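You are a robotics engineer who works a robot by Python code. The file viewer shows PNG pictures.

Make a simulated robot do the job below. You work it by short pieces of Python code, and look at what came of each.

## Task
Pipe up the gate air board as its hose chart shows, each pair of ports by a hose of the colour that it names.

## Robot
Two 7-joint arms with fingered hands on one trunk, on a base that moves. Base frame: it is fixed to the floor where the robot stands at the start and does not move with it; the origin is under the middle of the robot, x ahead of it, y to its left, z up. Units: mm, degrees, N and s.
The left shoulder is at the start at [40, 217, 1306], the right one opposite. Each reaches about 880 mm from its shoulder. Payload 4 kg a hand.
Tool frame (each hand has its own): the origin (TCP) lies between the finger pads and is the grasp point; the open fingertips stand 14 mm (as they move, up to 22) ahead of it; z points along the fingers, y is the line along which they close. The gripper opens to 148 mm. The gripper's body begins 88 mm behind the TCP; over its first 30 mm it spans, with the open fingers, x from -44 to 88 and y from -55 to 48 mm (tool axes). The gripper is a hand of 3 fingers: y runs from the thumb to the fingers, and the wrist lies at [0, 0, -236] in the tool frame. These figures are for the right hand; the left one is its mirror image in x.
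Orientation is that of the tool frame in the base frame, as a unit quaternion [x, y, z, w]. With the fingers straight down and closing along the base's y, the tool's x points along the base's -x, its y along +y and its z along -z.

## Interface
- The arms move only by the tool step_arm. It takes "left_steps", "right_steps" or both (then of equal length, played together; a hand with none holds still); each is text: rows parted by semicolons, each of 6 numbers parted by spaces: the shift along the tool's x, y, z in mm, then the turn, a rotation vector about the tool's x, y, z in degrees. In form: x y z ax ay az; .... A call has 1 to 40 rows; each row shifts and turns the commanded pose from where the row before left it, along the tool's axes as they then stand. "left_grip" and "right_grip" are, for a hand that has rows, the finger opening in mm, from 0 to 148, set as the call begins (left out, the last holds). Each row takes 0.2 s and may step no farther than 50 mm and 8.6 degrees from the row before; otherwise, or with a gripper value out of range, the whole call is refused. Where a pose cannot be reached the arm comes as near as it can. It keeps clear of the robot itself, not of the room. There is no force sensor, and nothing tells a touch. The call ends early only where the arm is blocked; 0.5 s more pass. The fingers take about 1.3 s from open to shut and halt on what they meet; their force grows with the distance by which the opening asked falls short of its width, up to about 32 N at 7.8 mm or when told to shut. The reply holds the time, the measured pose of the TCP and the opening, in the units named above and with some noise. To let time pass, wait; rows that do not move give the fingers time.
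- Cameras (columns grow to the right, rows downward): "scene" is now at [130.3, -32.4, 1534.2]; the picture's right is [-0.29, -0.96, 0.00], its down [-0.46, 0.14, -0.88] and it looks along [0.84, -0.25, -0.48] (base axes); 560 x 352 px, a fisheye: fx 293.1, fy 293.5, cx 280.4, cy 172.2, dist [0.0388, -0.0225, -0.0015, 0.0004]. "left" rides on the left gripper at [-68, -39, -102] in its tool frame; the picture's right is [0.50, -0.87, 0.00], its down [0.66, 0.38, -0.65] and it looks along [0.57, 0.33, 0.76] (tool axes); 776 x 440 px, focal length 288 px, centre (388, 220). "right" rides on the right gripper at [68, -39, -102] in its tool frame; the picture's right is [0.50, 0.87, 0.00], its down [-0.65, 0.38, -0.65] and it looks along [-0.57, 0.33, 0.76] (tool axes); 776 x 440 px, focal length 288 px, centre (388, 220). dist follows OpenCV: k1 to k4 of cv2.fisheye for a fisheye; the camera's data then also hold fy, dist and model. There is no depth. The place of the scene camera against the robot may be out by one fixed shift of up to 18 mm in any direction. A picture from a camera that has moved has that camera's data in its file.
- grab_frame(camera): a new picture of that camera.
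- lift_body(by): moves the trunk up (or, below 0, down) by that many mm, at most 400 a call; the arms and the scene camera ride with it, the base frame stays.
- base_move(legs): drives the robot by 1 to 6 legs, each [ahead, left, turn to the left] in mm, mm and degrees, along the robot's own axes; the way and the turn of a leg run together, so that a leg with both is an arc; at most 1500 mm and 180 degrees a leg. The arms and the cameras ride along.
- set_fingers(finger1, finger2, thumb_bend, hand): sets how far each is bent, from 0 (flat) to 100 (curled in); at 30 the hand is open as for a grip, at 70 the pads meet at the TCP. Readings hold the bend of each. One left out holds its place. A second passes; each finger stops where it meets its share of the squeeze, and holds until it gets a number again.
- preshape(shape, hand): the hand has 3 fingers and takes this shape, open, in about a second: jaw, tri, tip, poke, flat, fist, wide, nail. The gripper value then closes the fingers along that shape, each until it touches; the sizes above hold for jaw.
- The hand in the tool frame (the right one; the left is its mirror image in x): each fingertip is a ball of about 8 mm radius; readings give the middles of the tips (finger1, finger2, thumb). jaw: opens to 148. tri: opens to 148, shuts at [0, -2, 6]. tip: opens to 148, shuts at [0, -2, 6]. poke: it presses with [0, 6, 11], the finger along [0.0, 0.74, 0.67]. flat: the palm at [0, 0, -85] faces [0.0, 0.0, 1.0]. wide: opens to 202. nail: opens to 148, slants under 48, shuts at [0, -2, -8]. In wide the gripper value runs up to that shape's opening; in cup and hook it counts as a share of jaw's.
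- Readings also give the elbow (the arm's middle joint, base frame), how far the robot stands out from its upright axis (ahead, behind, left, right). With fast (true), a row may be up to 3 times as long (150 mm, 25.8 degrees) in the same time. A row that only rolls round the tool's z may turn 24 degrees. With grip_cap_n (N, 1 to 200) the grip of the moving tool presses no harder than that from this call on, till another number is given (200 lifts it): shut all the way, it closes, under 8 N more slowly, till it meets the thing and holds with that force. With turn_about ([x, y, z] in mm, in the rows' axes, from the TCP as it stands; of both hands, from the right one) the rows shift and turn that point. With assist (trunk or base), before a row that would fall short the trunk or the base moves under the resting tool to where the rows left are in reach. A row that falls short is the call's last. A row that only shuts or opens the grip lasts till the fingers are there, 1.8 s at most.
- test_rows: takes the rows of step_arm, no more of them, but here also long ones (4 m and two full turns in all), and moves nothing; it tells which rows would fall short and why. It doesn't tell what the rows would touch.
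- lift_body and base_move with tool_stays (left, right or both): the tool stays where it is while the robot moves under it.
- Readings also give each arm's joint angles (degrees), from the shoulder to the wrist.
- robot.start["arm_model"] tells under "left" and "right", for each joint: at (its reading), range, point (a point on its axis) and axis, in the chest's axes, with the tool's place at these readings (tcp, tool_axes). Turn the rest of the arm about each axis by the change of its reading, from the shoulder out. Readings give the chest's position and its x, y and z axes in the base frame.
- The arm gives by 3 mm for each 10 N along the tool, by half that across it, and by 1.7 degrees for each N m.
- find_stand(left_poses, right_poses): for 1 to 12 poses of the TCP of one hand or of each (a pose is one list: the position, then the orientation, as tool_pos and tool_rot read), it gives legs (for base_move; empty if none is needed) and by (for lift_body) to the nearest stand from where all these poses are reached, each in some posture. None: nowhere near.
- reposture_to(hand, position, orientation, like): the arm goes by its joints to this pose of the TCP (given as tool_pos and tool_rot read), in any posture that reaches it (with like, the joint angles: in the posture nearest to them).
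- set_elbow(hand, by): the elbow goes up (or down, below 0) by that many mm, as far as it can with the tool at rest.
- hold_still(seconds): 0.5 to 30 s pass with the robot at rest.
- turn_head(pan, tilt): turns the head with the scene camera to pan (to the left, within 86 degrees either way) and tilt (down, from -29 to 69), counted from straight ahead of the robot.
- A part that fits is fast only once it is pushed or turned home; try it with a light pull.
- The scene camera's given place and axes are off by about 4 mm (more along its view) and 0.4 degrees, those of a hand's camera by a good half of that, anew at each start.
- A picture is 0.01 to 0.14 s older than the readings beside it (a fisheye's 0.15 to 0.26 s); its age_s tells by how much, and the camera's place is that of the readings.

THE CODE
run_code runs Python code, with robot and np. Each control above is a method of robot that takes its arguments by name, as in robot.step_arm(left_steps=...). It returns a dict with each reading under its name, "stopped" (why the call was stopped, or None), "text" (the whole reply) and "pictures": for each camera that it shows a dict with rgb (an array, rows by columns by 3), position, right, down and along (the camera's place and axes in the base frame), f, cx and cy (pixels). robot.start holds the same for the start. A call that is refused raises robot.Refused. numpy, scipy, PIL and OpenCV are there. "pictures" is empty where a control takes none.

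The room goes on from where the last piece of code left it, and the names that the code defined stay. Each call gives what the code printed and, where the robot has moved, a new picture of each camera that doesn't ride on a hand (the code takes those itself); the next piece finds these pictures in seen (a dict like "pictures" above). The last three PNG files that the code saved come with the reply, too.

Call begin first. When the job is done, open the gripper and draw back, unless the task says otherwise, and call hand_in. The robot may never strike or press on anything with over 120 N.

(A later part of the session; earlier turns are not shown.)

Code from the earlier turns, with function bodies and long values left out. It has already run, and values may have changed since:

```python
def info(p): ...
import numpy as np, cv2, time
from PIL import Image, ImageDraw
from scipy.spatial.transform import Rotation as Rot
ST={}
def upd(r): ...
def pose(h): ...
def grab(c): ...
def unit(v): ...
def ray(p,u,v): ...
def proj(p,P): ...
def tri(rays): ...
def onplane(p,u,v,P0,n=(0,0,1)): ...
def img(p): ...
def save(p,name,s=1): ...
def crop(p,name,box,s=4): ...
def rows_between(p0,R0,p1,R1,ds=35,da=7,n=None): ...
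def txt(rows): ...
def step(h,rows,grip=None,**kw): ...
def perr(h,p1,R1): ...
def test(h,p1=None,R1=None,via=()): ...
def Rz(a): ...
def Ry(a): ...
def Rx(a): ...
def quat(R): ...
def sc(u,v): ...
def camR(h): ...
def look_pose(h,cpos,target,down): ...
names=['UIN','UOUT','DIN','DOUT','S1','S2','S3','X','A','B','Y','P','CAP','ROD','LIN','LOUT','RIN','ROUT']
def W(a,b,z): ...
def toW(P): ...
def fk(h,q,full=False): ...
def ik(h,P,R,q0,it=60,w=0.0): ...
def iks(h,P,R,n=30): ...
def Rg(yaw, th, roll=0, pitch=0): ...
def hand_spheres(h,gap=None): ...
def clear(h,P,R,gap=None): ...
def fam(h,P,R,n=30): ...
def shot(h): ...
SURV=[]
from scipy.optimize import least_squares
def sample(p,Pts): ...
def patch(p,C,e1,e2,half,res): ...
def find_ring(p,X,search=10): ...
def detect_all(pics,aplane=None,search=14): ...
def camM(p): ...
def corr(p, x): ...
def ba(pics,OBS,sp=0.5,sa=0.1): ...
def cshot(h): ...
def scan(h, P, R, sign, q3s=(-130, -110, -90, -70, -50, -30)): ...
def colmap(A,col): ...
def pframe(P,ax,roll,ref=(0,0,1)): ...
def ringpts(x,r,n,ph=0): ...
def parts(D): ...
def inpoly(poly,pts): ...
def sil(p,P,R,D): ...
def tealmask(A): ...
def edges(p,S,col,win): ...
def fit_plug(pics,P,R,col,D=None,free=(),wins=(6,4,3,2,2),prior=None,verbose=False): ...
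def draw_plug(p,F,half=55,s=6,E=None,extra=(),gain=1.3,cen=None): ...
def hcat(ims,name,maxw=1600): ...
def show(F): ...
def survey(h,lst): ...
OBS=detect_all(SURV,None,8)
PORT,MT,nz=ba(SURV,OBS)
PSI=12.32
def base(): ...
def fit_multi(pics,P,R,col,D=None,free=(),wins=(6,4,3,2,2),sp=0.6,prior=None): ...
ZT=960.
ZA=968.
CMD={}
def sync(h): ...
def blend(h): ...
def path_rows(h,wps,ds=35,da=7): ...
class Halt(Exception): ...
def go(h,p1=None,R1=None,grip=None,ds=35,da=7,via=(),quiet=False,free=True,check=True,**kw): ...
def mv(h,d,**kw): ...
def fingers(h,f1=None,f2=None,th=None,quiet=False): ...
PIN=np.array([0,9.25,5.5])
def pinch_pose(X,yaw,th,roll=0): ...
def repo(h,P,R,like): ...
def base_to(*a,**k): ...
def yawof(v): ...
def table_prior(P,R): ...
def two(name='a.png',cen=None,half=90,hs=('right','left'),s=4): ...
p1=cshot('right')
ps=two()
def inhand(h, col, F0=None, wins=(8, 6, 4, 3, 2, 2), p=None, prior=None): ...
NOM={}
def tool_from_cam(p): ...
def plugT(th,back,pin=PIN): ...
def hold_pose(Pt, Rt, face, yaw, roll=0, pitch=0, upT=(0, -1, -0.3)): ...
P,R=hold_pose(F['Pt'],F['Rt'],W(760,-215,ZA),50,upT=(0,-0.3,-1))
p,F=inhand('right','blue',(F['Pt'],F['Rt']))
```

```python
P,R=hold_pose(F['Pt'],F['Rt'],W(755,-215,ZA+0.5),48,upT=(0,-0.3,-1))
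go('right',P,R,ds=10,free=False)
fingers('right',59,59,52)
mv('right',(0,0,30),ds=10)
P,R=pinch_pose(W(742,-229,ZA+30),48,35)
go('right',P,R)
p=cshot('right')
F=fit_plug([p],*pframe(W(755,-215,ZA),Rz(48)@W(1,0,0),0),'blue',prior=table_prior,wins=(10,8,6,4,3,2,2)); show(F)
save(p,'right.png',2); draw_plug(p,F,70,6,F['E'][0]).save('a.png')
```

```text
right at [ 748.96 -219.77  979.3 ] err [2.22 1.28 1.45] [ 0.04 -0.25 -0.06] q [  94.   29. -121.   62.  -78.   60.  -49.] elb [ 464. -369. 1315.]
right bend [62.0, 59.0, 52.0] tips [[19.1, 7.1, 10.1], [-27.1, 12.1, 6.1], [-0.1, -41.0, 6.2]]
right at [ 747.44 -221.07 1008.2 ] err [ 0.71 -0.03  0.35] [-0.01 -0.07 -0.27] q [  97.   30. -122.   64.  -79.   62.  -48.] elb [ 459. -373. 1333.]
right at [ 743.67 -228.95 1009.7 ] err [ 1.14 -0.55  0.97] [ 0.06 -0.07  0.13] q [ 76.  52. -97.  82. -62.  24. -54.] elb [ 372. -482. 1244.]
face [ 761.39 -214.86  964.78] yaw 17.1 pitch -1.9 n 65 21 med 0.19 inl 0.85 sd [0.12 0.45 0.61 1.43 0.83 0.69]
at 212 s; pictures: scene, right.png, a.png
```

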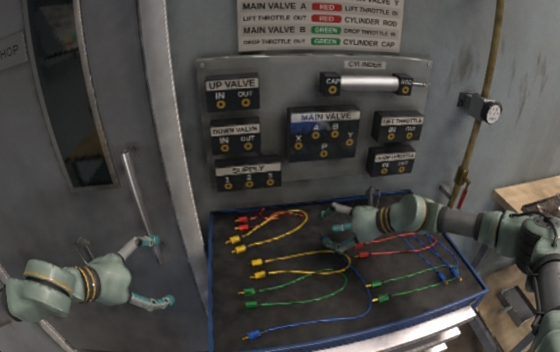

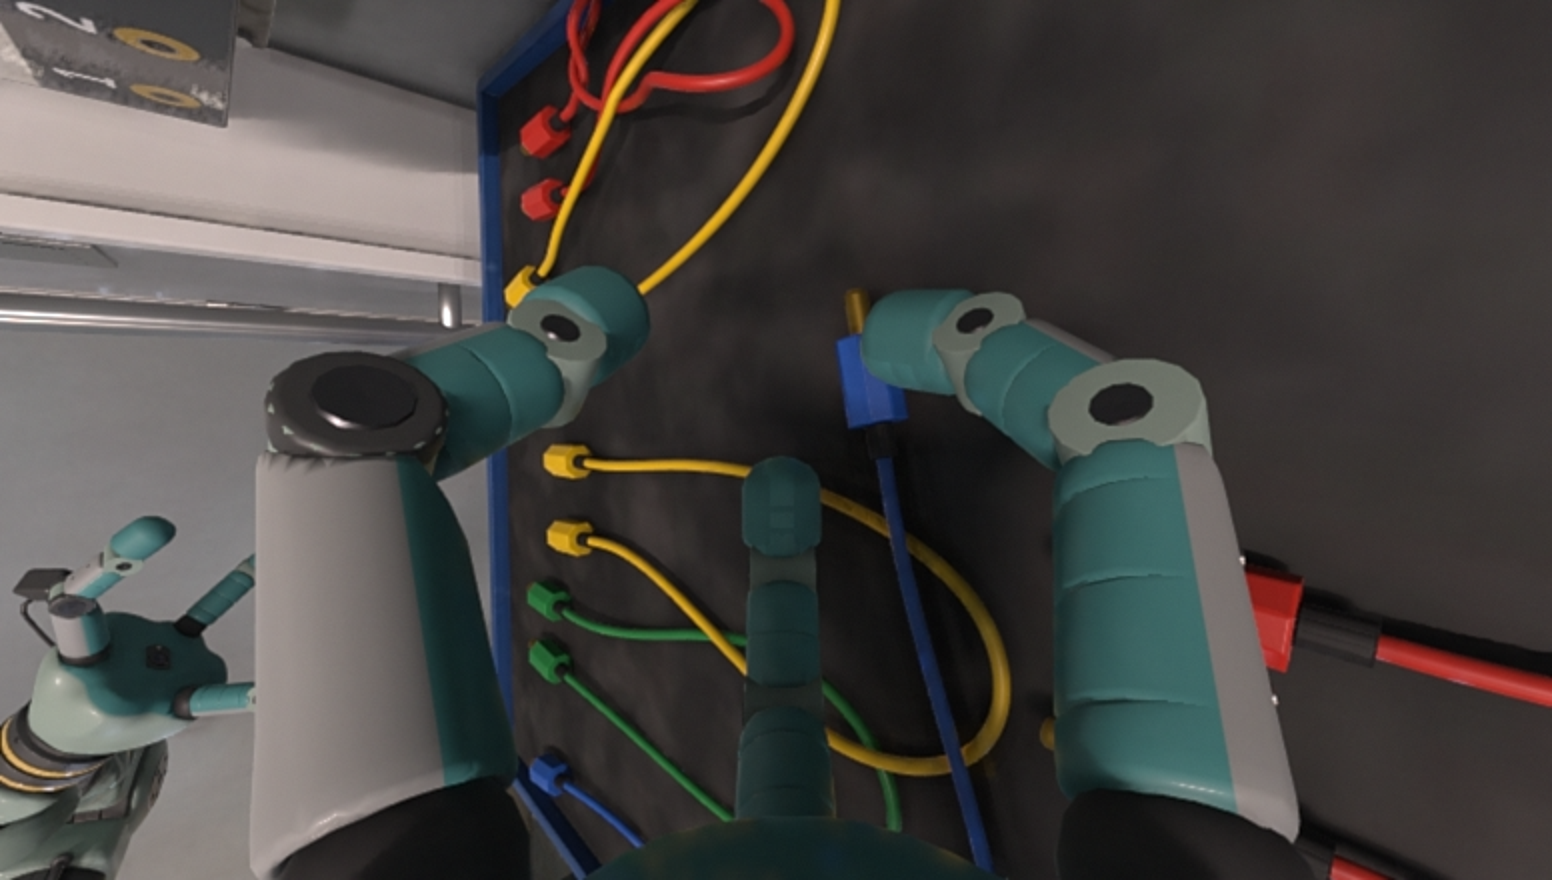

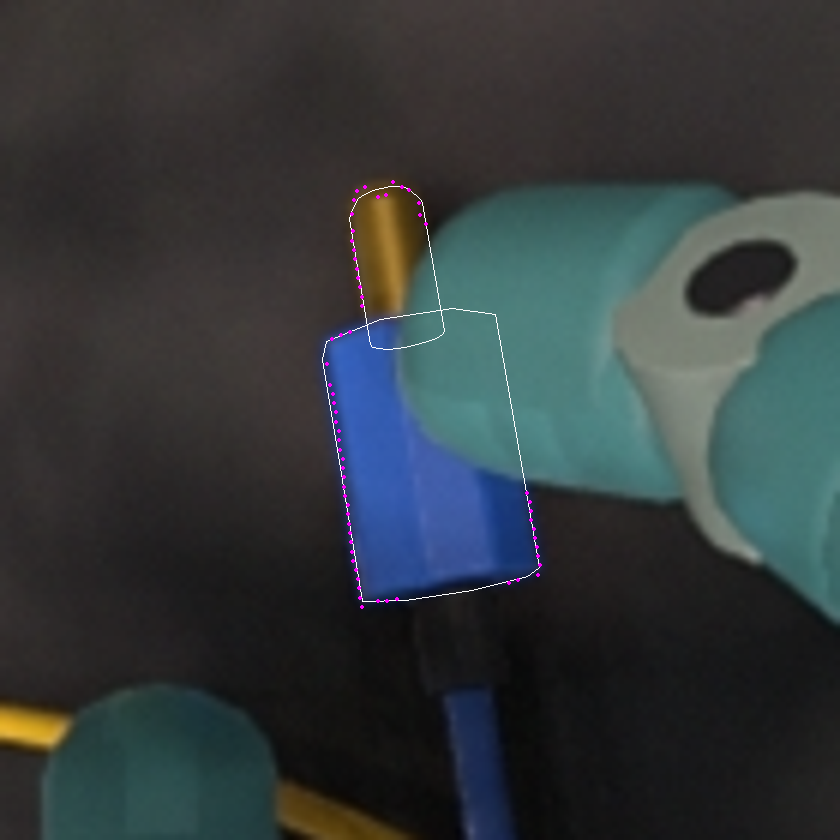

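```python
lib10=r'''
def coarse(p,col,face,yaw,dr=25,dy=45,z=None):
    z=ZA if z is None else z
    I=np.asarray(p['rgb']); Cb=np.clip(colmap(I,col),0,1); Cs=np.clip(colmap(I,'yellow'),0,1)
    if col=='yellow':
        v=I.max(-1).astype(float)
    body=np.array([[x,y,0] for x in(-2,-7,-12,-17,-22) for y in(-5.5,0,5.5)],float)
    stem=np.array([[x,y,0] for x in(6,9,12) for y in(-1.5,1.5)],float)
    outs=np.array([[x,y,0] for x in(-4,-12,-20) for y in(-13,13)]+[[10,8,0],[10,-8,0],[19,0,0],[-31,0,0],[-31,8,0],[-31,-8,0]],float)
    g=np.arange(-dr,dr+.1,1.5); G=np.stack(np.meshgrid(g,g,[0]),-1).reshape(-1,3); c0=np.array([face[0],face[1],z])
    def look(Mp,X):
        uv=proj(p,X); u=uv[...,0].astype(int); v=uv[...,1].astype(int); ok=(u>=0)&(u<Mp.shape[1])&(v>=0)&(v<Mp.shape[0])
        return Mp[np.clip(v,0,Mp.shape[0]-1),np.clip(u,0,Mp.shape[1]-1)]*ok
    best=(-9,)
    for y in np.arange(yaw-dy,yaw+dy+.1,6):
        R=Rz(PSI+y); f=lambda Q:(c0+G)[:,None]+Q@R.T
        s=look(Cb,f(body)).mean(1)+0.6*look(Cs,f(stem)).mean(1)-0.7*look(np.maximum(Cb,Cs),f(outs)).mean(1)
        if col!='yellow': s=s-0.3*look(Cb,f(stem)).mean(1)
        s=s-np.linalg.norm(G,axis=1)/dr*0.03
        i=int(np.argmax(s))
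        if s[i]>best[0]: best=(s[i],c0+G[i],y)
    return best
def locate(h,col,face,yaw,dr=20,dy=40,p=None,name='a.png',zsd=0.5):
    p=cshot(h) if p is None else p
    s,P,y=coarse(p,col,face,yaw,dr,dy)
    pr=lambda P,R: np.array([(P[2]-ZA)/zsd*3,R[2,0]*57.3/0.5,R[2,1]*57.3/2])
    F=fit_multi([p],*pframe(P,Rz(y)@W(1,0,0),0),col,wins=(5,4,3,2,2),sp=0.01,prior=pr)
    if F is None:
        print('no fit',s,toW(P),y); save(p,name,2); raise Halt('no fit')
    F['score']=s; F['yaw']=yawof(F['R'][:,0]); F['pic']=p; print('score %.2f'%s,end=' '); show(F)
    if name: draw_plug(p,F,70,4,F['E'][0]).save(name)
    return F
'''
open('lib10.py','w').write(lib10); exec(lib10)
P,R=pinch_pose(W(748,-222,ZA+28),20,35)
print(test('right',P,R)['text'])
go('right',P,R)
F=locate('right','blue',W(758,-215,ZA),20)
F=locate('right','blue',W(758,-215,ZA),20,p=F['pic'],zsd=20)
```

```text
every row is in reach
right fingertips at the last pose, as now bent (base frame): [[790.0, -79.0, 992.0], [763.0, -37.0, 992.0], [803.0, -41.0, 1037.0]]
right at [ 748.97 -222.02 1007.3 ] err [ 0.22 -0.3   0.57] [-0.18 -0.28  0.07] q [ 104.   37. -146.  100.   -2.  -34.  -42.] elb [ 429. -421. 1354.]
score 1.43 face [ 760.94 -216.87  967.89] yaw 16.2 pitch -0.4 n 65 23 med 0.14 inl 0.92 sd [0.09 0.13 0.16 1.32 0.44 0.31]
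score 1.43 face [ 761.19 -216.16  966.8 ] yaw 16.2 pitch -0.3 n 64 23 med 0.13 inl 0.95 sd [0.09 0.33 0.45 1.65 0.45 0.3 ]
at 215 s; pictures: scene, a.png
```

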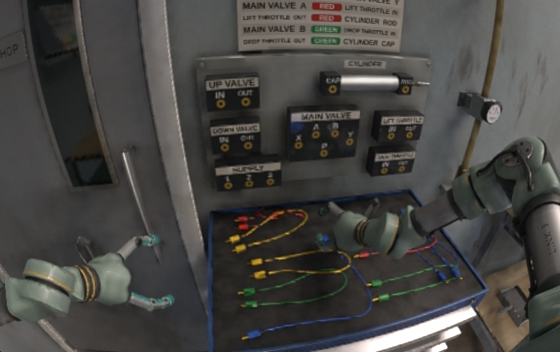

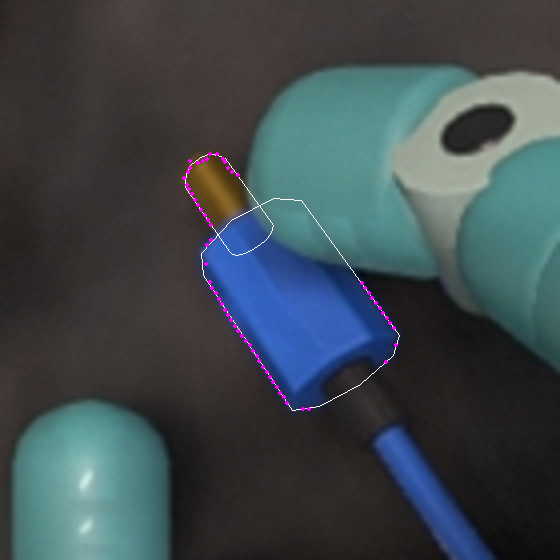

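```python
fingers('right',62,62,55)
F=locate('right','blue',W(761,-216.5,ZA),16,dr=6,dy=12,name=None)
X=F['P']-F['R'][:,0]*16.5; X[2]=ZT+8
R=Rg(F['yaw'],35); P=X-R@np.array([0,11.5,6])
print(clear('right',P,R))
go('right',P+[0,0,10],R,ds=10)
print(ST['right_fingertips'])
go('right',P,R,ds=4,free=False)
print(ST['right_fingertips'])
p0=cshot('right')
fingers('right',72,72)
p1=cshot('right'); print(toW(pose('right')[0]))
fingers('right',th=70)
p2=cshot('right'); print(toW(pose('right')[0]))
def cc(p,box=(300,100,480,280),s=3): return img(p).crop(box).point(lambda v:min(255,int(v*1.25))).resize(((box[2]-box[0])*s,(box[3]-box[1])*s),Image.BICUBIC)
_=hcat([cc(p) for p in(p0,p1,p2)],'a.png')
```

```text
right bend [62.0, 62.0, 55.0] tips [[19.9, 11.0, 6.9], [-20.1, 12.6, 5.9], [-0.3, -35.5, 6.2]]
score 0.87 face [ 761.06 -216.85  967.97] yaw 16.1 pitch -0.2 n 46 10 med 0.12 inl 1.00 sd [0.08 0.14 0.16 1.51 0.43 0.35]
{'board': 68.9, 'table': -0.8}
right at [ 748.1  -221.83  991.3 ] err [ 1.28 -0.87  0.44] [-0.2  -0.19  0.16] q [ 100.   36. -144.   99.    3.  -40.  -42.] elb [ 436. -415. 1337.]
[[19.9, 11.0, 6.9], [-20.1, 12.6, 5.9], [-0.3, -35.5, 6.2]]
right at [ 746.98 -220.36  982.2 ] err [0.16 0.61 1.34] [-0.13 -0.11  0.2 ] q [  95.   38. -139.   98.    4.  -39.  -48.] elb [ 432. -423. 1317.]
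[[19.9, 11.0, 6.9], [-19.6, 11.4, 6.7], [-0.3, -35.5, 6.2]]
right bend [67.0, 66.0, 55.0] tips [[12.5, 3.1, 6.4], [-12.2, 3.1, 8.3], [-0.3, -35.5, 6.2]]
[ 747.32 -220.23  981.7 ]
right bend [66.0, 66.0, 70.0] tips [[13.1, 4.1, 8.1], [-13.1, 4.2, 8.0], [0.1, -10.2, 5.3]]
[ 747.32 -220.23  981.8 ]
at 221 s; pictures: scene, a.png
```

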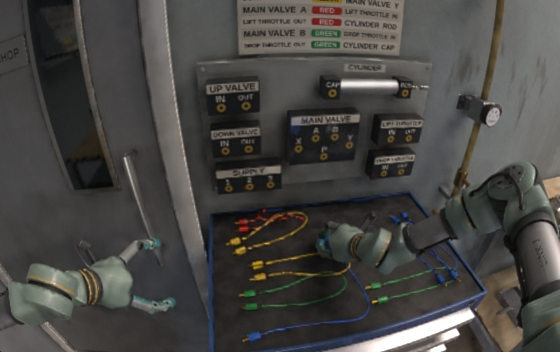

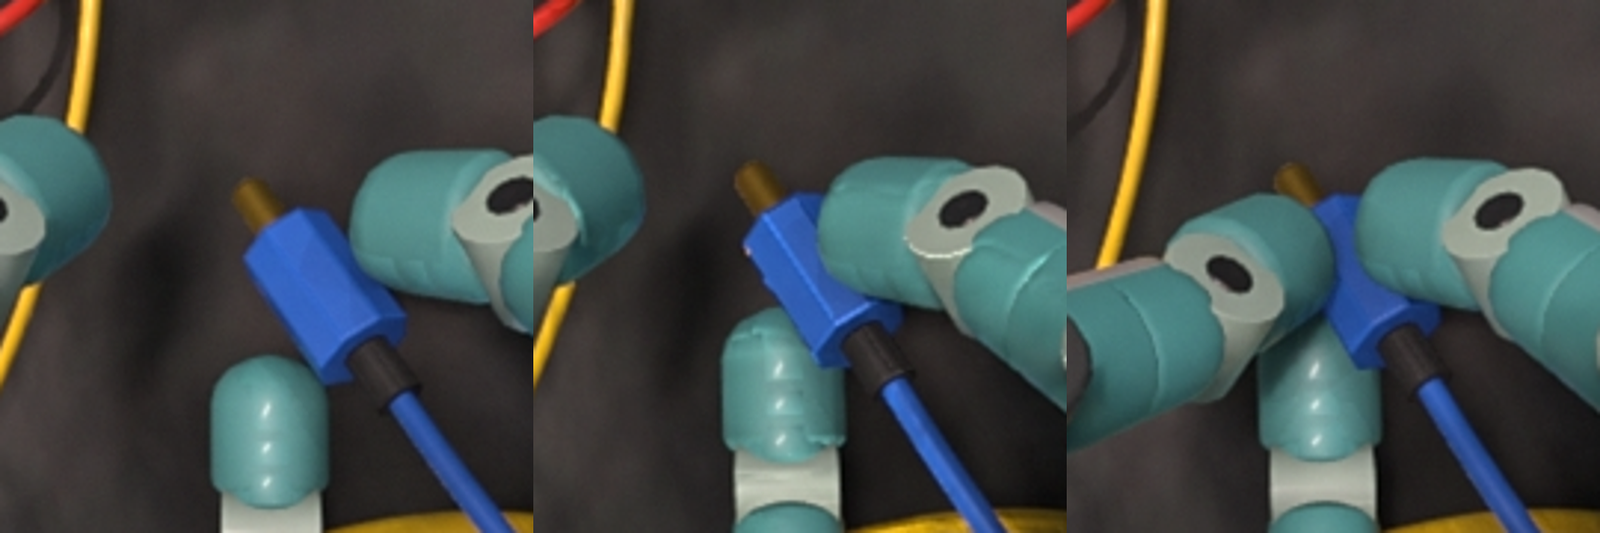

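```python
def showT(F):
    a=F['Rt'][:,0]; print('   in tool: face',F['Pt'],'tip',F['Pt']+14*a,'theta %.1f side %.1f'%(np.degrees(np.arctan2(-a[1],a[2])),np.degrees(np.arcsin(a[0]))),'n',F['n'],F['nstem'],'med %.2f'%F['med'],'sd',F['sd'][:6])
F0=plugT(35,16.5,np.array([0,11.5,6.]))
ims=[]
for p in(p0,p1,p2):
    _,G=inhand('right','blue',F0,p=p); showT(G); F0=(G['Pt'],G['Rt']); ims.append(draw_plug(p,G,50,4,G['E'][0]))
mv('right',(0,0,50),ds=10)
print(ST['right_fingertips'])
p,G=inhand('right','blue',F0); showT(G); ims.append(draw_plug(p,G,50,4,G['E'][0]))
_=hcat(ims,'a.png')
```

```text
in tool: face [ 0.52  3.25 21.12] tip [ 0.44 -4.54 32.75] theta 33.8 side -0.3 n 69 24 med 0.15 sd [0.14 0.38 0.43 1.56 0.74 0.51]
Traceback (most recent call last):
  File "code43", line 7, in <module>
    _,G=inhand('right','blue',F0,p=p); showT(G); F0=(G['Pt'],G['Rt']); ims.append(draw_plug(p,G,50,4,G['E'][0]))
                                       ~~~~~^^^
  File "code43", line 3, in showT
    a=F['Rt'][:,0]; print('   in tool: face',F['Pt'],'tip',F['Pt']+14*a,'theta %.1f side %.1f'%(np.degrees(np.arctan2(-a[1],a[2])),np.degrees(np.arcsin(a[0]))),'n',F['n'],F['nstem'],'med %.2f'%F['med'],'sd',F['sd'][:6])
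      ~^^^^^^
TypeError: 'NoneType' object is not subscriptable
at 221 s; pictures: none, as the robot has not moved
```

```python
lib11=r'''
def coarse_hand(p,col,Pt0,Rt0,dp=7.5,dx=3,dth=15,dsd=8):
    Pw,Rw=tool_from_cam(p); I=np.asarray(p['rgb']); Cb=np.clip(colmap(I,col),0,1); Cs=np.clip(colmap(I,'yellow'),0,1)
    Te=tealmask(I).astype(float)
    g=np.arange(-dp,dp+.1,1.25); G=np.stack(np.meshgrid([-dx,0,dx] if dx else [0],g,g),-1).reshape(-1,3)
    def look(Mp,X):
        uv=proj(p,X); u=np.clip(uv[...,0].astype(int),0,775); v=np.clip(uv[...,1].astype(int),0,439); return Mp[v,u]
    best=(-9,)
    for t in np.arange(-dth,dth+.1,5):
      for sd in([-dsd,0,dsd] if dsd else [0]):
        Rt=Rt0@Ry(t)@Rz(sd); c=Pt0-Rt0[:,0]*14+Rt[:,0]*14
        a=Rw@Rt[:,0]; c_w=Pw+Rw@c; l=unit(np.cross(a,c_w-p['position']))
        f=lambda Q:(c_w+G@Rw.T)[:,None]+np.array([x*a+y*l for x,y in Q])
        body=f([(x,y) for x in(2,-3,-8,-13,-18) for y in(-6,0,6)]+[(-24,-6.5),(-24,6.5)])
        stem=f([(x,y) for x in(10,12,14) for y in(-2,0,2)])
        outs=f([(x,y) for x in(-2,-10,-18) for y in(-10.5,10.5)]+[(12,5.5),(12,-5.5),(19,0),(18,3),(18,-3)])
        slv=f([(-25,0),(-28,0),(-31,0),(-33,7),(-33,-7)])
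        Mx=np.maximum(Cb,Cs)
        s=look(Cb+0.5*Te,body).mean(1)+0.8*look(Cs+0.3*Te,stem).mean(1)-0.8*look(Mx,outs).mean(1)-0.5*look(Mx,slv).mean(1)
        s=s-np.linalg.norm(G,axis=1)*0.006-abs(t)*0.002-abs(sd)*0.004-np.abs(G[:,0])*0.01
        i=int(np.argmax(s))
        if s[i]>best[0]: best=(s[i],c+G[i],Rt)
    return best
def inhand(h,col,F0,p=None,search=True,wins=(4,3,3,2,2),xsd=0.7,rolls=(0,22.5),**kw):
    p=cshot(h) if p is None else p
    Pw,Rw=tool_from_cam(p); Pt0,Rt0=F0
    if search: s,Pt0,Rt0=coarse_hand(p,col,Pt0,Rt0,**kw)
    tips=p['tips']; mid=(tips[0]+tips[1])/2
    def pr(P,R):
        Pt,a=Rw.T@(P-Pw),Rw.T@R[:,0]; d=mid-Pt; d=d-a*(d@a); ln=unit(tips[0]-tips[1])
        return np.array([d@ln/xsd*2])
    best=None
    for ro in rolls:
        F=fit_multi([p],Pw+Rw@Pt0,Rw@Rt0@Rx(ro),col,wins=wins,sp=0.01,prior=pr if xsd else None)
        if F is None: continue
        F['q']=F['n']*F['inl']-F['med']*50
        if best is None or F['q']>best['q']: best=F
    if best is None: return p,None
    F=best; F['Pt'],F['Rt']=Rw.T@(F['P']-Pw),Rw.T@F['R']; F['mid']=mid
    # keep the frame's roll near the pinch line (octagon symmetry)
    k=int(np.argmax([(F['Rt']@Rx(45*i))[:,1]@F0[1][:,1] for i in range(8)])); F['Rt']=F['Rt']@Rx(45*k); F['R']=F['R']@Rx(45*k)
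    return p,F
def showT(F):
    if F is None: print('   no fit'); return
    a=F['Rt'][:,0]; d=F['Rt'].T@(F['mid']-F['Pt'])
    print('   in tool: face',F['Pt'],'tip',F['Pt']+14*a,'theta %.1f side %.1f'%(np.degrees(np.arctan2(-a[1],a[2])),np.degrees(np.arcsin(a[0]))),'pinch',d,'n',F['n'],F['nstem'],'med %.2f'%F['med'],'sd',F['sd'][:6])
'''
open('lib11.py','w').write(lib11); exec(lib11)
F0=plugT(35,16.5,np.array([0,11.5,6.]))
ims=[]
for p in(p0,p1,p2):
    _,G=inhand('right','blue',F0,p=p); showT(G); F0=(G['Pt'],G['Rt']); ims.append(draw_plug(p,G,50,4,G['E'][0]))
mv('right',(0,0,50),ds=10)
print(ST['right_fingertips'])
p,G=inhand('right','blue',F0); showT(G); ims.append(draw_plug(p,G,50,4,G['E'][0]))
_=hcat(ims,'a.png')
```

```text
in tool: face [ 0.31  3.37 21.52] tip [ 0.28 -4.5  33.1 ] theta 34.2 side -0.1 pinch [-16.57   0.09   1.82] n 69 24 med 0.18 sd [0.1  0.26 0.3  1.32 0.53 0.36]
   in tool: face [ 0.22 -3.2  21.41] tip [  0.36 -11.03  33.01] theta 34.0 side 0.6 pinch [-15.18  -0.63   2.57] n 48 25 med 0.18 sd [0.18 0.37 0.43 1.95 0.56 0.43]
   in tool: face [ 0.15 -2.16 22.27] tip [ 0.39 -9.97 33.88] theta 33.9 side 1.0 pinch [-15.32  -0.18   2.7 ] n 27 18 med 0.10 sd [0.17 0.41 0.49 2.4  0.72 0.43]
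right at [ 747.12 -220.19 1030.1 ] err [ 0.3   0.78 -0.76] [-0.2  -0.19  0.16] q [ 100.   42. -134.  103.   16.  -39.  -62.] elb [ 417. -441. 1338.]
[[13.1, 4.1, 8.1], [-13.1, 4.2, 8.0], [0.1, -10.2, 5.3]]
   in tool: face [-0.31 -1.75 22.49] tip [-0.63 -9.22 34.32] theta 32.3 side -1.3 pinch [-15.36  -0.19   2.72] n 22 14 med 0.09 sd [0.2  0.4  0.52 3.65 0.75 0.53]
at 224 s; pictures: scene, a.png
```

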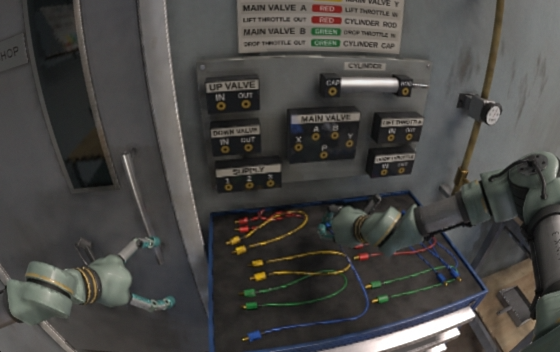

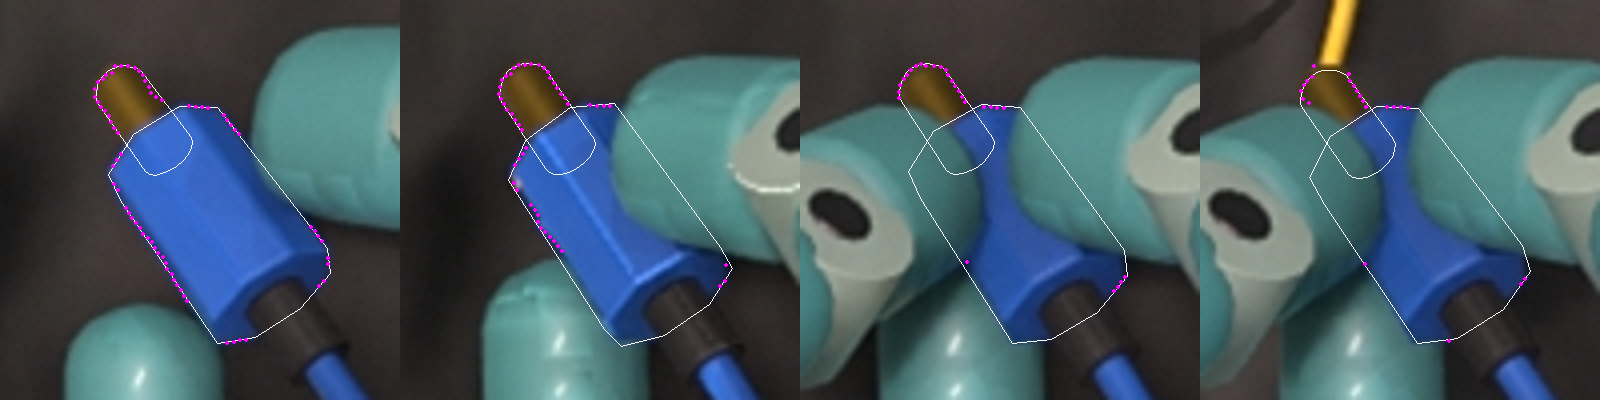

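```python
def hh(Pl,Rl,Pr,Rr,gl=148,gr=None):
    A=hand_spheres('left',gl);B=hand_spheres('right',gr); a=A[:,:3]@Rl.T+Pl; b=B[:,:3]@Rr.T+Pr
    return float((np.linalg.norm(a[:,None]-b[None],axis=2)-A[:,3,None]-B[None,:,3]).min())
def vcam(h,P,R):
    c,Mx=NOM[h]; M=R@Mx; return dict(position=P+R@c,right=M[:,0],down=M[:,1],along=M[:,2],f=288.2,cx=388.,cy=220.)
G0=G
P,R=hold_pose(G['Pt'],G['Rt'],PORT['S3']+W(-39,0,0),0)
Pi,_=hold_pose(G['Pt'],G['Rt'],PORT['S3'],0)
print('final clearance',clear('right',Pi,R))
Pl,Rl=W(770,50,1110),Rg(-20,25,-20)
c=vcam('left',Pl,Rl); print(toW(c['position']),proj(c,PORT['S3']),proj(c,P),hh(Pl,Rl,P,R),clear('left',Pl,Rl,148))
go('right',P,R,via=[(W(760,-160,1080),None)],ds=25,da=5)
go('left',Pl,Rl,grip=148)
ps=two(cen=PORT['S3']+W(-25,0,0),half=110,s=3)
save(ps[1],'left.png',2)
```

```text
final clearance {'board': 0.2, 'table': 135.7}
[ 732.31  160.54 1158.68] [452.72 185.44] [449.98 247.53] 15.616466645032297 {'board': 24.0, 'table': 79.9}
right at [ 788.74  -84.95 1116.6 ] err [-0.86  1.2   1.42] [ 0.19 -0.12  0.21] q [ 102.   20. -120.   97.   54.  -74.  -53.] elb [ 481. -311. 1370.]
left at [ 771.6    49.81 1110.5 ] err [ 1.6  -0.19  0.5 ] [ 0.04 -0.08  0.05] q [  57.   29.  -59.  101.   41.  -60. -103.] elb [ 418.  374. 1137.]
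at 229 s; pictures: scene, a.png, left.png
```

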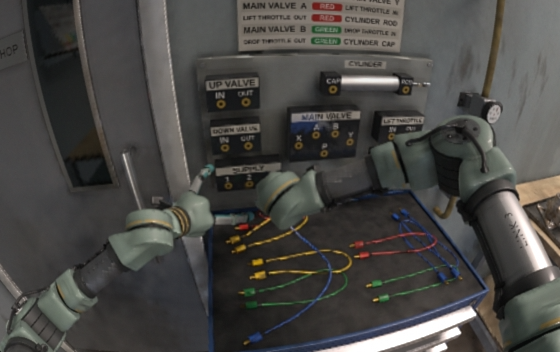

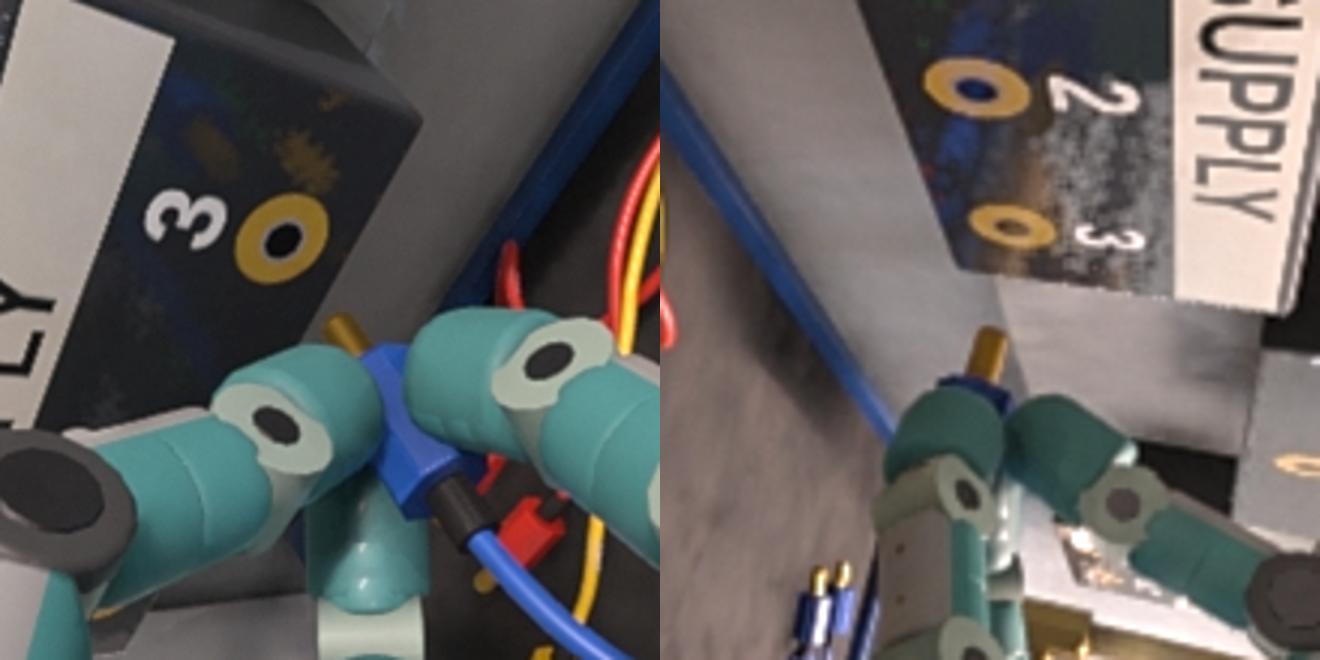

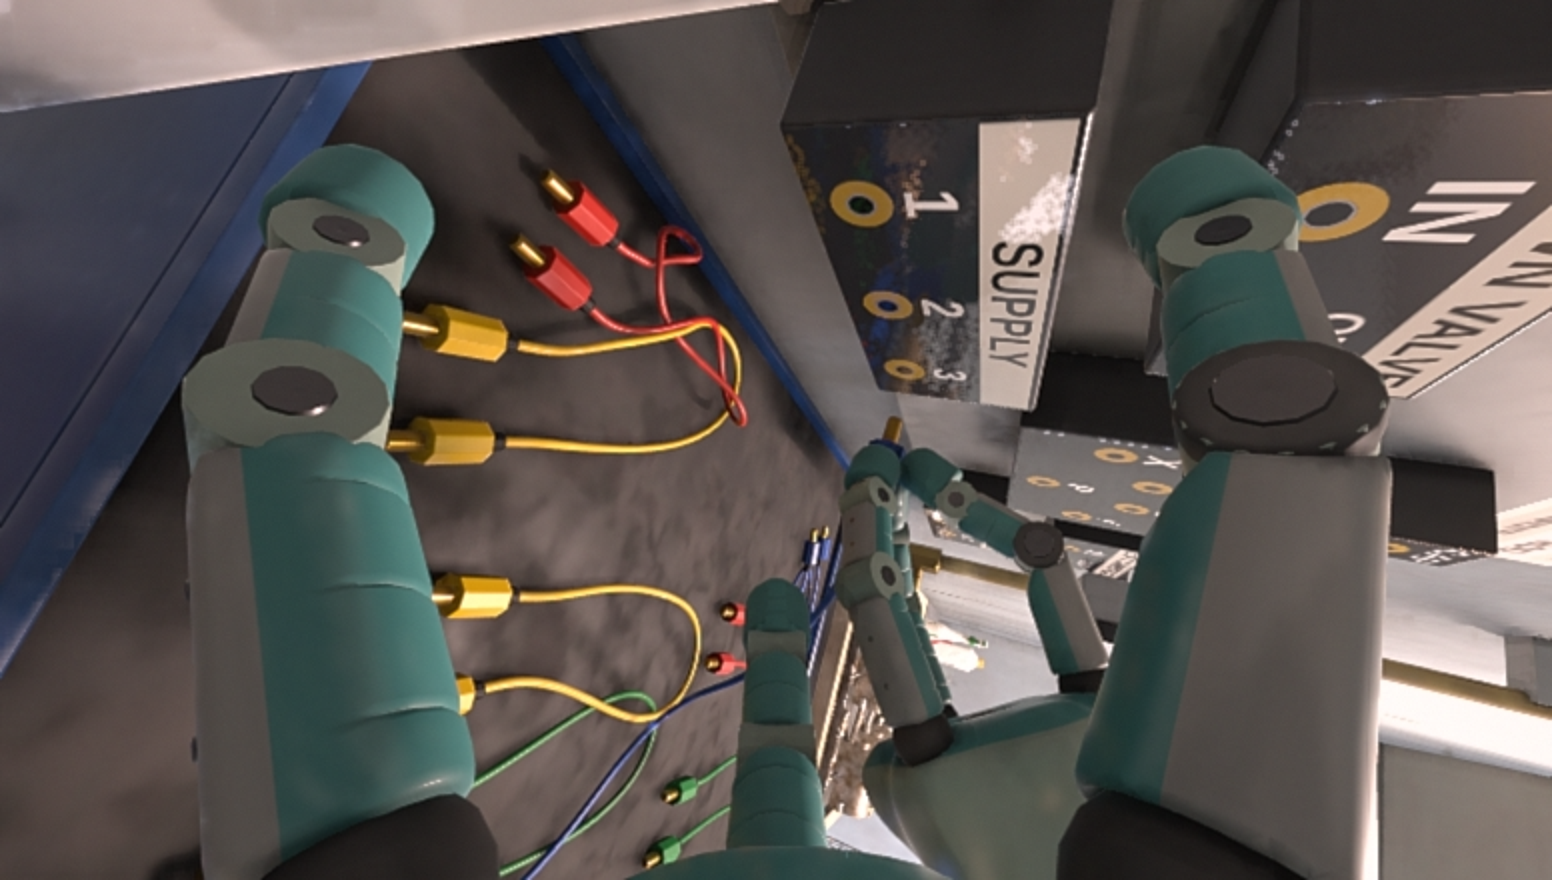

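```python
rr=[]
for i,p in enumerate(SURV):
    if p['hand']!='right': continue
    q=corr(p,MT[1]+nz[i]) if len(nz)==len(SURV) else corr(p,MT[1])
    for ii,n,f in OBS:
        if ii==i:
            g=find_ring(q,PORT[n],3)
            if g and g['inl']>55: rr.append((np.linalg.norm(PORT[n]-q['position']),g['r']))
rr=np.array(rr); print(len(rr),[ (lo,rr[(rr[:,0]>lo)&(rr[:,0]<lo+60),1].mean().round(3),rr[(rr[:,0]>lo)&(rr[:,0]<lo+60),1].std().round(3)) for lo in(140,200,260,320) if ((rr[:,0]>lo)&(rr[:,0]<lo+60)).any()])
lib12=r'''
USED=set(); RTRUE=10.0
def port_fix(p,main=None,sp=0.8,verbose=True,skip=()):
    obs=[]
    for n in names:
        if n in USED or n in skip or np.linalg.norm(PORT[n]-p['position'])>330: continue
        u,v=proj(p,PORT[n])
        if not(10<u<766 and 10<v<430): continue
        f=find_ring(p,PORT[n],5)
        if f and f['score']>0.6 and f['inl']>=(28 if n==main else 45) and abs(f['r']-RTRUE)<0.4: obs.append((n,f))
    N=W(1,0,0); o=np.array(p['position'])
    def res(x):
        q=dict(p); q['position']=o+x[:3]; M=Rot.from_rotvec(np.radians(x[3:])).as_matrix()@camM(p); q['right'],q['down'],q['along']=M.T
        r=[x[:3]/sp,x[3:]/0.12]
        for n,f in obs:
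            r.append((proj(q,PORT[n])-f['uv'])/(0.12 if f['inl']>=50 else 0.35))
            r.append([(f['r']*((PORT[n]-q['position'])@N)/((PORT[n]-o)@N)-RTRUE)/(0.06 if f['inl']>=55 else 0.2)])
        return np.concatenate(r)
    s=least_squares(res,np.zeros(6)); x=s.x
    q=dict(p); q['position']=o+x[:3]; M=Rot.from_rotvec(np.radians(x[3:])).as_matrix()@camM(p); q['right'],q['down'],q['along']=M.T
    if verbose: print('   rings',[(n,round(float(f['r']),2),f['inl']) for n,f in obs],'cam fix',toW(x[:3]))
    q['rings']=[n for n,f in obs]
    return q
def rel(F,port):
    a=toW(F['R'][:,0]); t=toW(F['P']+14*F['R'][:,0]-PORT[port])
    print('   tip-port',t,'yaw %.1f pitch %.1f'%(np.degrees(np.arctan2(a[1],a[0])),np.degrees(np.arcsin(a[2])))); return t
'''
open('lib12.py','w').write(lib12); exec(lib12)
pr_=port_fix(ps[0],'S3'); pl_=port_fix(ps[1],'S3')
_,G=inhand('right','blue',(G0['Pt'],G0['Rt']),p=pr_,search=False); showT(G); rel(G,'S3')
G2=fit_multi([pr_,pl_],G['P'],G['R'],'blue',wins=(4,3,2,2),sp=0.3); show(G2); rel(G2,'S3'); print(G2['off'])
_=hcat([draw_plug(pr_,G,60,4,G['E'][0],[PORT['S3']]),draw_plug(pl_,G,40,6,None,[PORT['S3']]),draw_plug(G2['cams'][1],G2,40,6,G2['E'][1],[PORT['S3']])],'a.png')
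```

```text
62 [(200, np.float64(9.75), np.float64(0.077)), (260, np.float64(9.908), np.float64(0.14)), (320, np.float64(10.114), np.float64(0.086))]
   rings [('DIN', 9.72, 60), ('DOUT', 9.67, 60), ('S3', 9.75, 60)] cam fix [-0.21  1.88  0.84]
   rings [('S1', 9.71, 60), ('S2', 9.67, 57), ('S3', 10.26, 45)] cam fix [-1.59  1.93  0.75]
   in tool: face [-0.39 -1.98 22.59] tip [-0.74 -9.23 34.55] theta 31.2 side -1.4 pinch [-15.61  -0.33   2.28] n 28 16 med 0.14 sd [0.3  0.32 0.43 2.43 0.52 0.42]
   tip-port [-24.82   1.07   0.65] yaw 0.1 pitch -0.7
face [ 809.32  -85.67 1106.09] yaw 0.4 pitch -1.0 n 46 35 med 0.20 inl 0.83 sd [0.13 0.15 0.17 1.92 0.46 0.46]
   tip-port [-25.23   0.8    1.2 ] yaw 0.4 pitch -1.0
[[ 0.06  0.02  0.07]
 [-0.06 -0.02 -0.07]]
at 229 s; pictures: a.png
```

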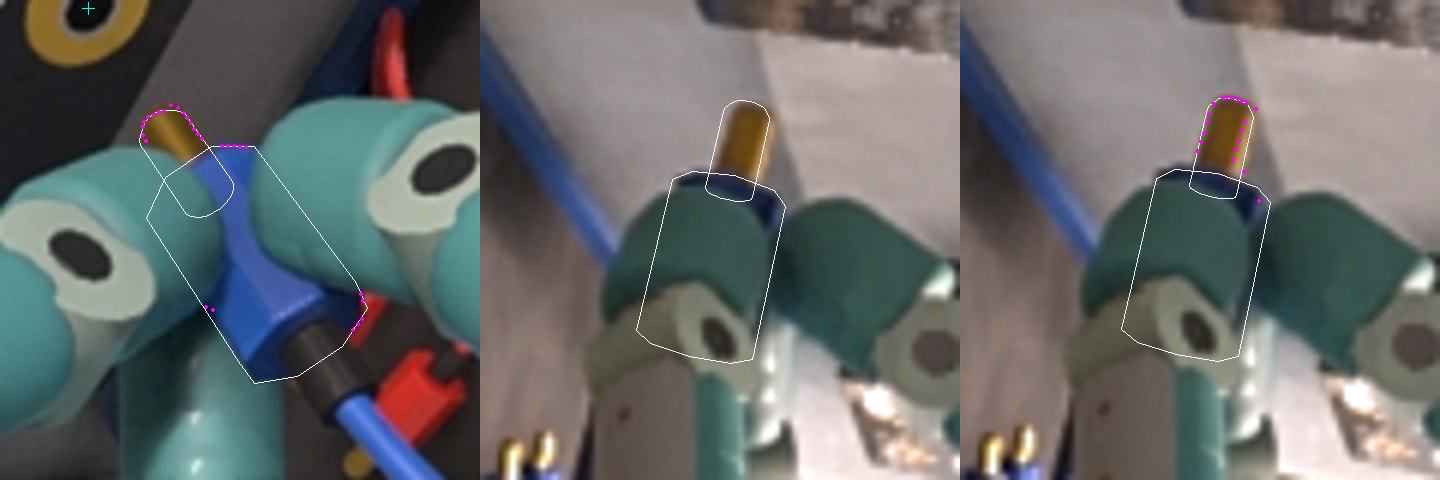

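```python
lib12=lib12.replace("RTRUE=10.0","RTRUE=9.75").replace("/(0.06 if f['inl']>=55 else 0.2)","/0.25").replace("<0.4:","<0.6:"); exec(lib12); open('lib12.py','w').write(lib12)
def look_in(port,col,G,h='right',obs='left',name='a.png',search=False,pics=None):
    p=cshot(h) if pics is None else pics[0]
    p=port_fix(p,port)
    _,F=inhand(h,col,(G['Pt'],G['Rt']),p=p,search=search); showT(F)
    if F is None:
        F=dict(G); Pw,Rw=tool_from_cam(p); F['P'],F['R']=Pw+Rw@G['Pt'],Rw@G['Rt']; F['E']=[None]
    t=rel(F,port); F['t']=t; F['pic']=p
    ims=[draw_plug(p,F,65,5,F['E'][0],[PORT[port]],cen=F['P'])]
    if obs:
        q=port_fix(cshot(obs) if pics is None else pics[1],port); F['obs']=q
        ims.append(draw_plug(q,F,41,8,None,[PORT[port]],cen=F['P']))
    if name: hcat(ims,name)
    F['ims']=ims
    return F
G=look_in('S3','blue',G,pics=ps,name=None)
mv('right',(-G['t'][0]-4,-G['t'][1],-G['t'][2]),ds=8,free=False)
G=look_in('S3','blue',G)
```

```text
rings [('DIN', 9.72, 60), ('DOUT', 9.67, 60), ('S3', 9.75, 60)] cam fix [0.42 1.54 1.17]
   in tool: face [-0.39 -2.02 22.56] tip [-0.74 -9.27 34.54] theta 31.2 side -1.4 pinch [-15.62  -0.16   2.23] n 29 16 med 0.13 sd [0.24 0.27 0.37 2.24 0.52 0.42]
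   tip-port [-24.69   1.09   0.76] yaw 0.3 pitch -0.9
   rings [('S1', 9.71, 60), ('S2', 9.67, 57), ('S3', 10.26, 45)] cam fix [0.49 1.05 0.17]
right at [ 811.29  -85.27 1114.  ] err [ 1.17  1.73 -0.7 ] [ 0.01 -0.08  0.09] q [ 101.   18. -120.   92.   54.  -70.  -57.] elb [ 481. -302. 1360.]
   rings [('DIN', 9.66, 60), ('DOUT', 9.57, 60), ('S3', 9.63, 44)] cam fix [-0.52 -1.15  0.27]
   in tool: face [ 0.55 -2.48 21.67] tip [  0.92 -10.28  33.29] theta 33.9 side 1.5 pinch [-15.01   0.16   2.1 ] n 28 15 med 0.09 sd [0.37 0.38 0.46 1.96 0.67 0.47]
   tip-port [-4.19 -1.33  1.05] yaw -2.7 pitch 1.8
   rings [('S1', 9.72, 60), ('S2', 9.69, 53), ('S3', 10.02, 39)] cam fix [0.35 1.22 0.3 ]
at 231 s; pictures: scene, a.png
```

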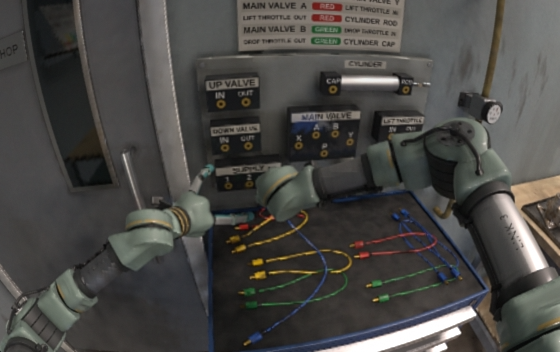

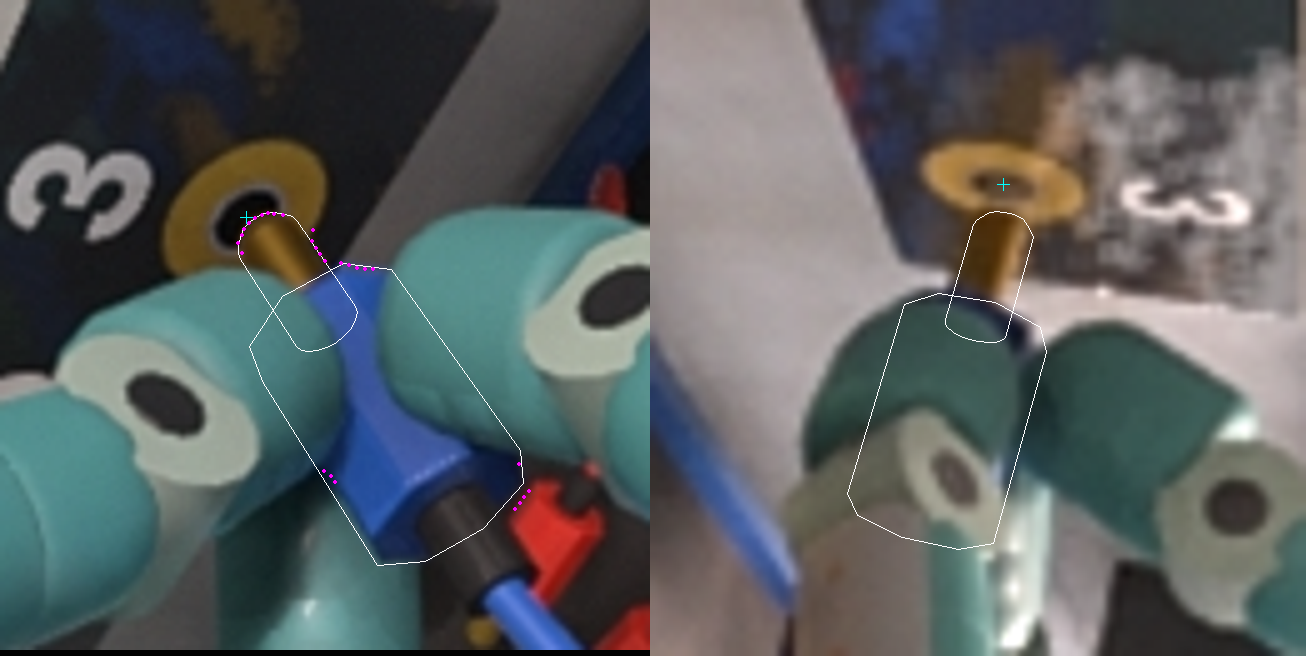

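```python
def strip(cen,hs=('right','left')):
    ims=[]
    for h in hs:
        p=cshot(h); c=proj(p,cen).round().astype(int); hf=65 if h==hs[0] else 43
        ims.append(img(p).crop((c[0]-hf,c[1]-hf,c[0]+hf,c[1]+hf)).point(lambda v:min(255,int(v*1.25))).resize((390,390),Image.BICUBIC))
    M=Image.new('RGB',(390,390*len(ims)))
    for i,im in enumerate(ims): M.paste(im,(0,390*i))
    return M
ims=[]
for d in(7,5,4,3):
    mv('right',(d,0,0),ds=2.5,free=False); print(ST['right_fingertips'])
    ims.append(strip(PORT['S3']+W(-10,0,0)))
    e=toW(perr('right',*CMD['right'])[0])
    if e[0]<-4: break
_=hcat(ims,'a.png')
```

```text
right at [ 815.47  -86.28 1112.9 ] err [-1.65  0.72 -1.8 ] [ 0.07 -0.16  0.13] q [ 101.   18. -120.   90.   53.  -69.  -58.] elb [ 482. -303. 1362.]
[[13.1, 4.1, 8.1], [-13.1, 4.2, 8.0], [-0.3, -8.9, 5.8]]
right at [ 818.91  -85.5  1115.4 ] err [-3.2  1.5  0.7] [ 0.23 -0.03  0.21] q [ 101.   18. -120.   89.   54.  -68.  -59.] elb [ 484. -300. 1357.]
[[13.1, 4.1, 8.1], [-13.1, 4.2, 8.0], [-0.3, -8.9, 5.8]]
right at [ 823.35  -86.27 1115.4 ] err [-2.76  0.73  0.7 ] [0.06 0.03 0.2 ] q [ 101.   18. -120.   88.   54.  -67.  -60.] elb [ 484. -298. 1359.]
[[13.1, 4.1, 8.1], [-13.1, 4.2, 8.0], [-0.3, -8.9, 5.8]]
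right at [ 824.71  -86.15 1116.  ] err [-4.41  0.85  1.3 ] [0.17 0.05 0.18] q [ 100.   17. -120.   87.   54.  -67.  -61.] elb [ 482. -296. 1359.]
[[13.1, 5.0, 7.7], [-13.2, 4.8, 8.2], [-0.3, -8.9, 5.8]]
at 238 s; pictures: scene, a.png
```

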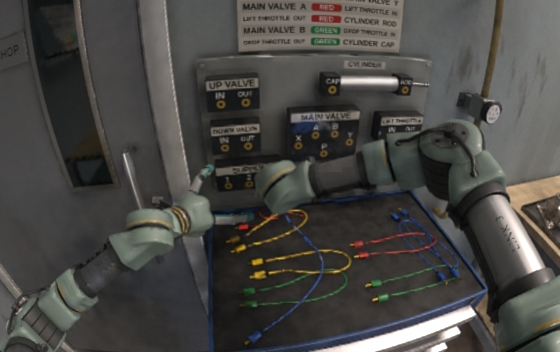

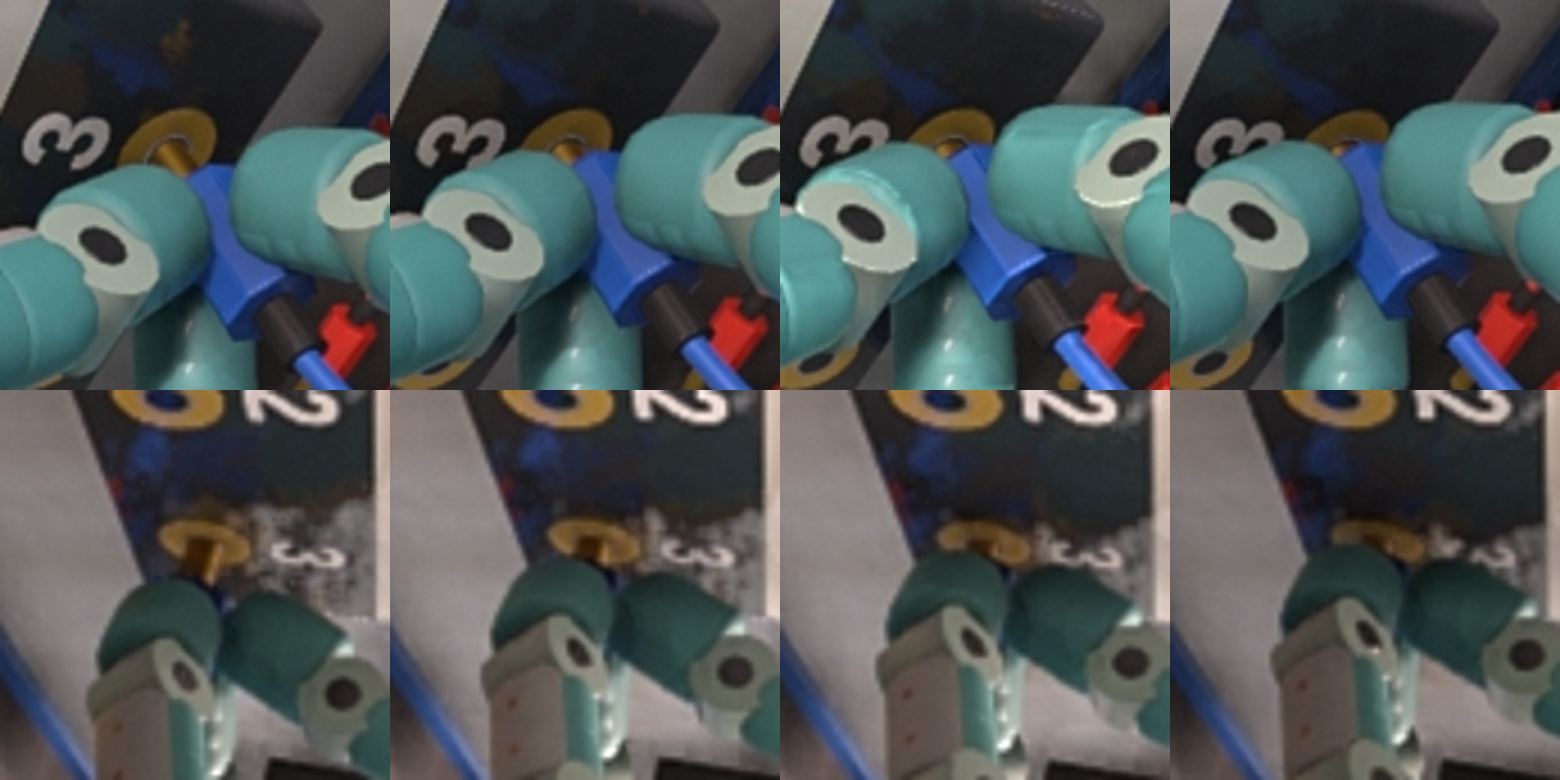

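```python
def gap_est(port,h='right',G=None):
    p=port_fix(cshot(h),port,verbose=False); Pw,Rw=tool_from_cam(p)
    f=toW(Pw+Rw@G['Pt']-PORT[port]); return f,p
ims=[]
for d in(0,2,2,2,2):
    if d: mv('right',(d,0,0),ds=2.5,free=False)
    f,p=gap_est('S3',G=G0); print('face-port',f,p['rings'],ST['right_fingertips'])
    if d: ims.append(strip(PORT['S3']+W(-10,0,0)))
    e=toW(perr('right',*CMD['right'])[0])
    if e[0]<-8: break
_=hcat(ims,'a.png')
```

```text
face-port [-3.57  1.04  0.58] ['DIN', 'DOUT', 'S1'] [[13.1, 5.0, 7.7], [-13.2, 4.8, 8.2], [-0.3, -8.9, 5.8]]
right at [ 826.43  -86.22 1115.3 ] err [-4.68  0.78  0.6 ] [0.17 0.05 0.18] q [ 100.   17. -120.   86.   54.  -66.  -61.] elb [ 485. -296. 1358.]
face-port [-2.76  0.91  0.31] ['DIN', 'DOUT', 'S1'] [[13.7, 3.4, 8.4], [-13.2, 4.8, 8.2], [0.4, -7.7, 6.1]]
right at [ 826.34  -87.12 1115.6 ] err [-6.78 -0.12  0.9 ] [0.14 0.09 0.24] q [ 100.   17. -120.   86.   54.  -66.  -62.] elb [ 485. -300. 1357.]
face-port [-1.34  0.98  0.73] ['DIN', 'DOUT', 'S1', 'S2'] [[13.7, 3.4, 8.4], [-11.7, 5.8, 7.8], [0.4, -7.7, 6.1]]
right at [ 829.23  -85.61 1115.9 ] err [-5.89  1.39  1.2 ] [-0.    0.11  0.16] q [ 100.   17. -120.   85.   54.  -66.  -62.] elb [ 488. -295. 1356.]
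face-port [1.81 0.69 0.47] ['DIN', 'DOUT', 'S1', 'S2'] [[13.7, 3.4, 8.4], [-11.7, 5.8, 7.8], [0.4, -7.7, 6.1]]
right at [ 830.72  -86.75 1115.8 ] err [-6.4   0.25  1.1 ] [0.17 0.05 0.18] q [ 100.   17. -120.   85.   54.  -65.  -62.] elb [ 486. -293. 1355.]
face-port [2.56 0.57 0.66] ['DIN', 'DOUT', 'S1', 'S2'] [[13.7, 3.4, 8.4], [-11.7, 5.8, 7.8], [0.4, -7.7, 6.1]]
at 247 s; pictures: scene, a.png
```

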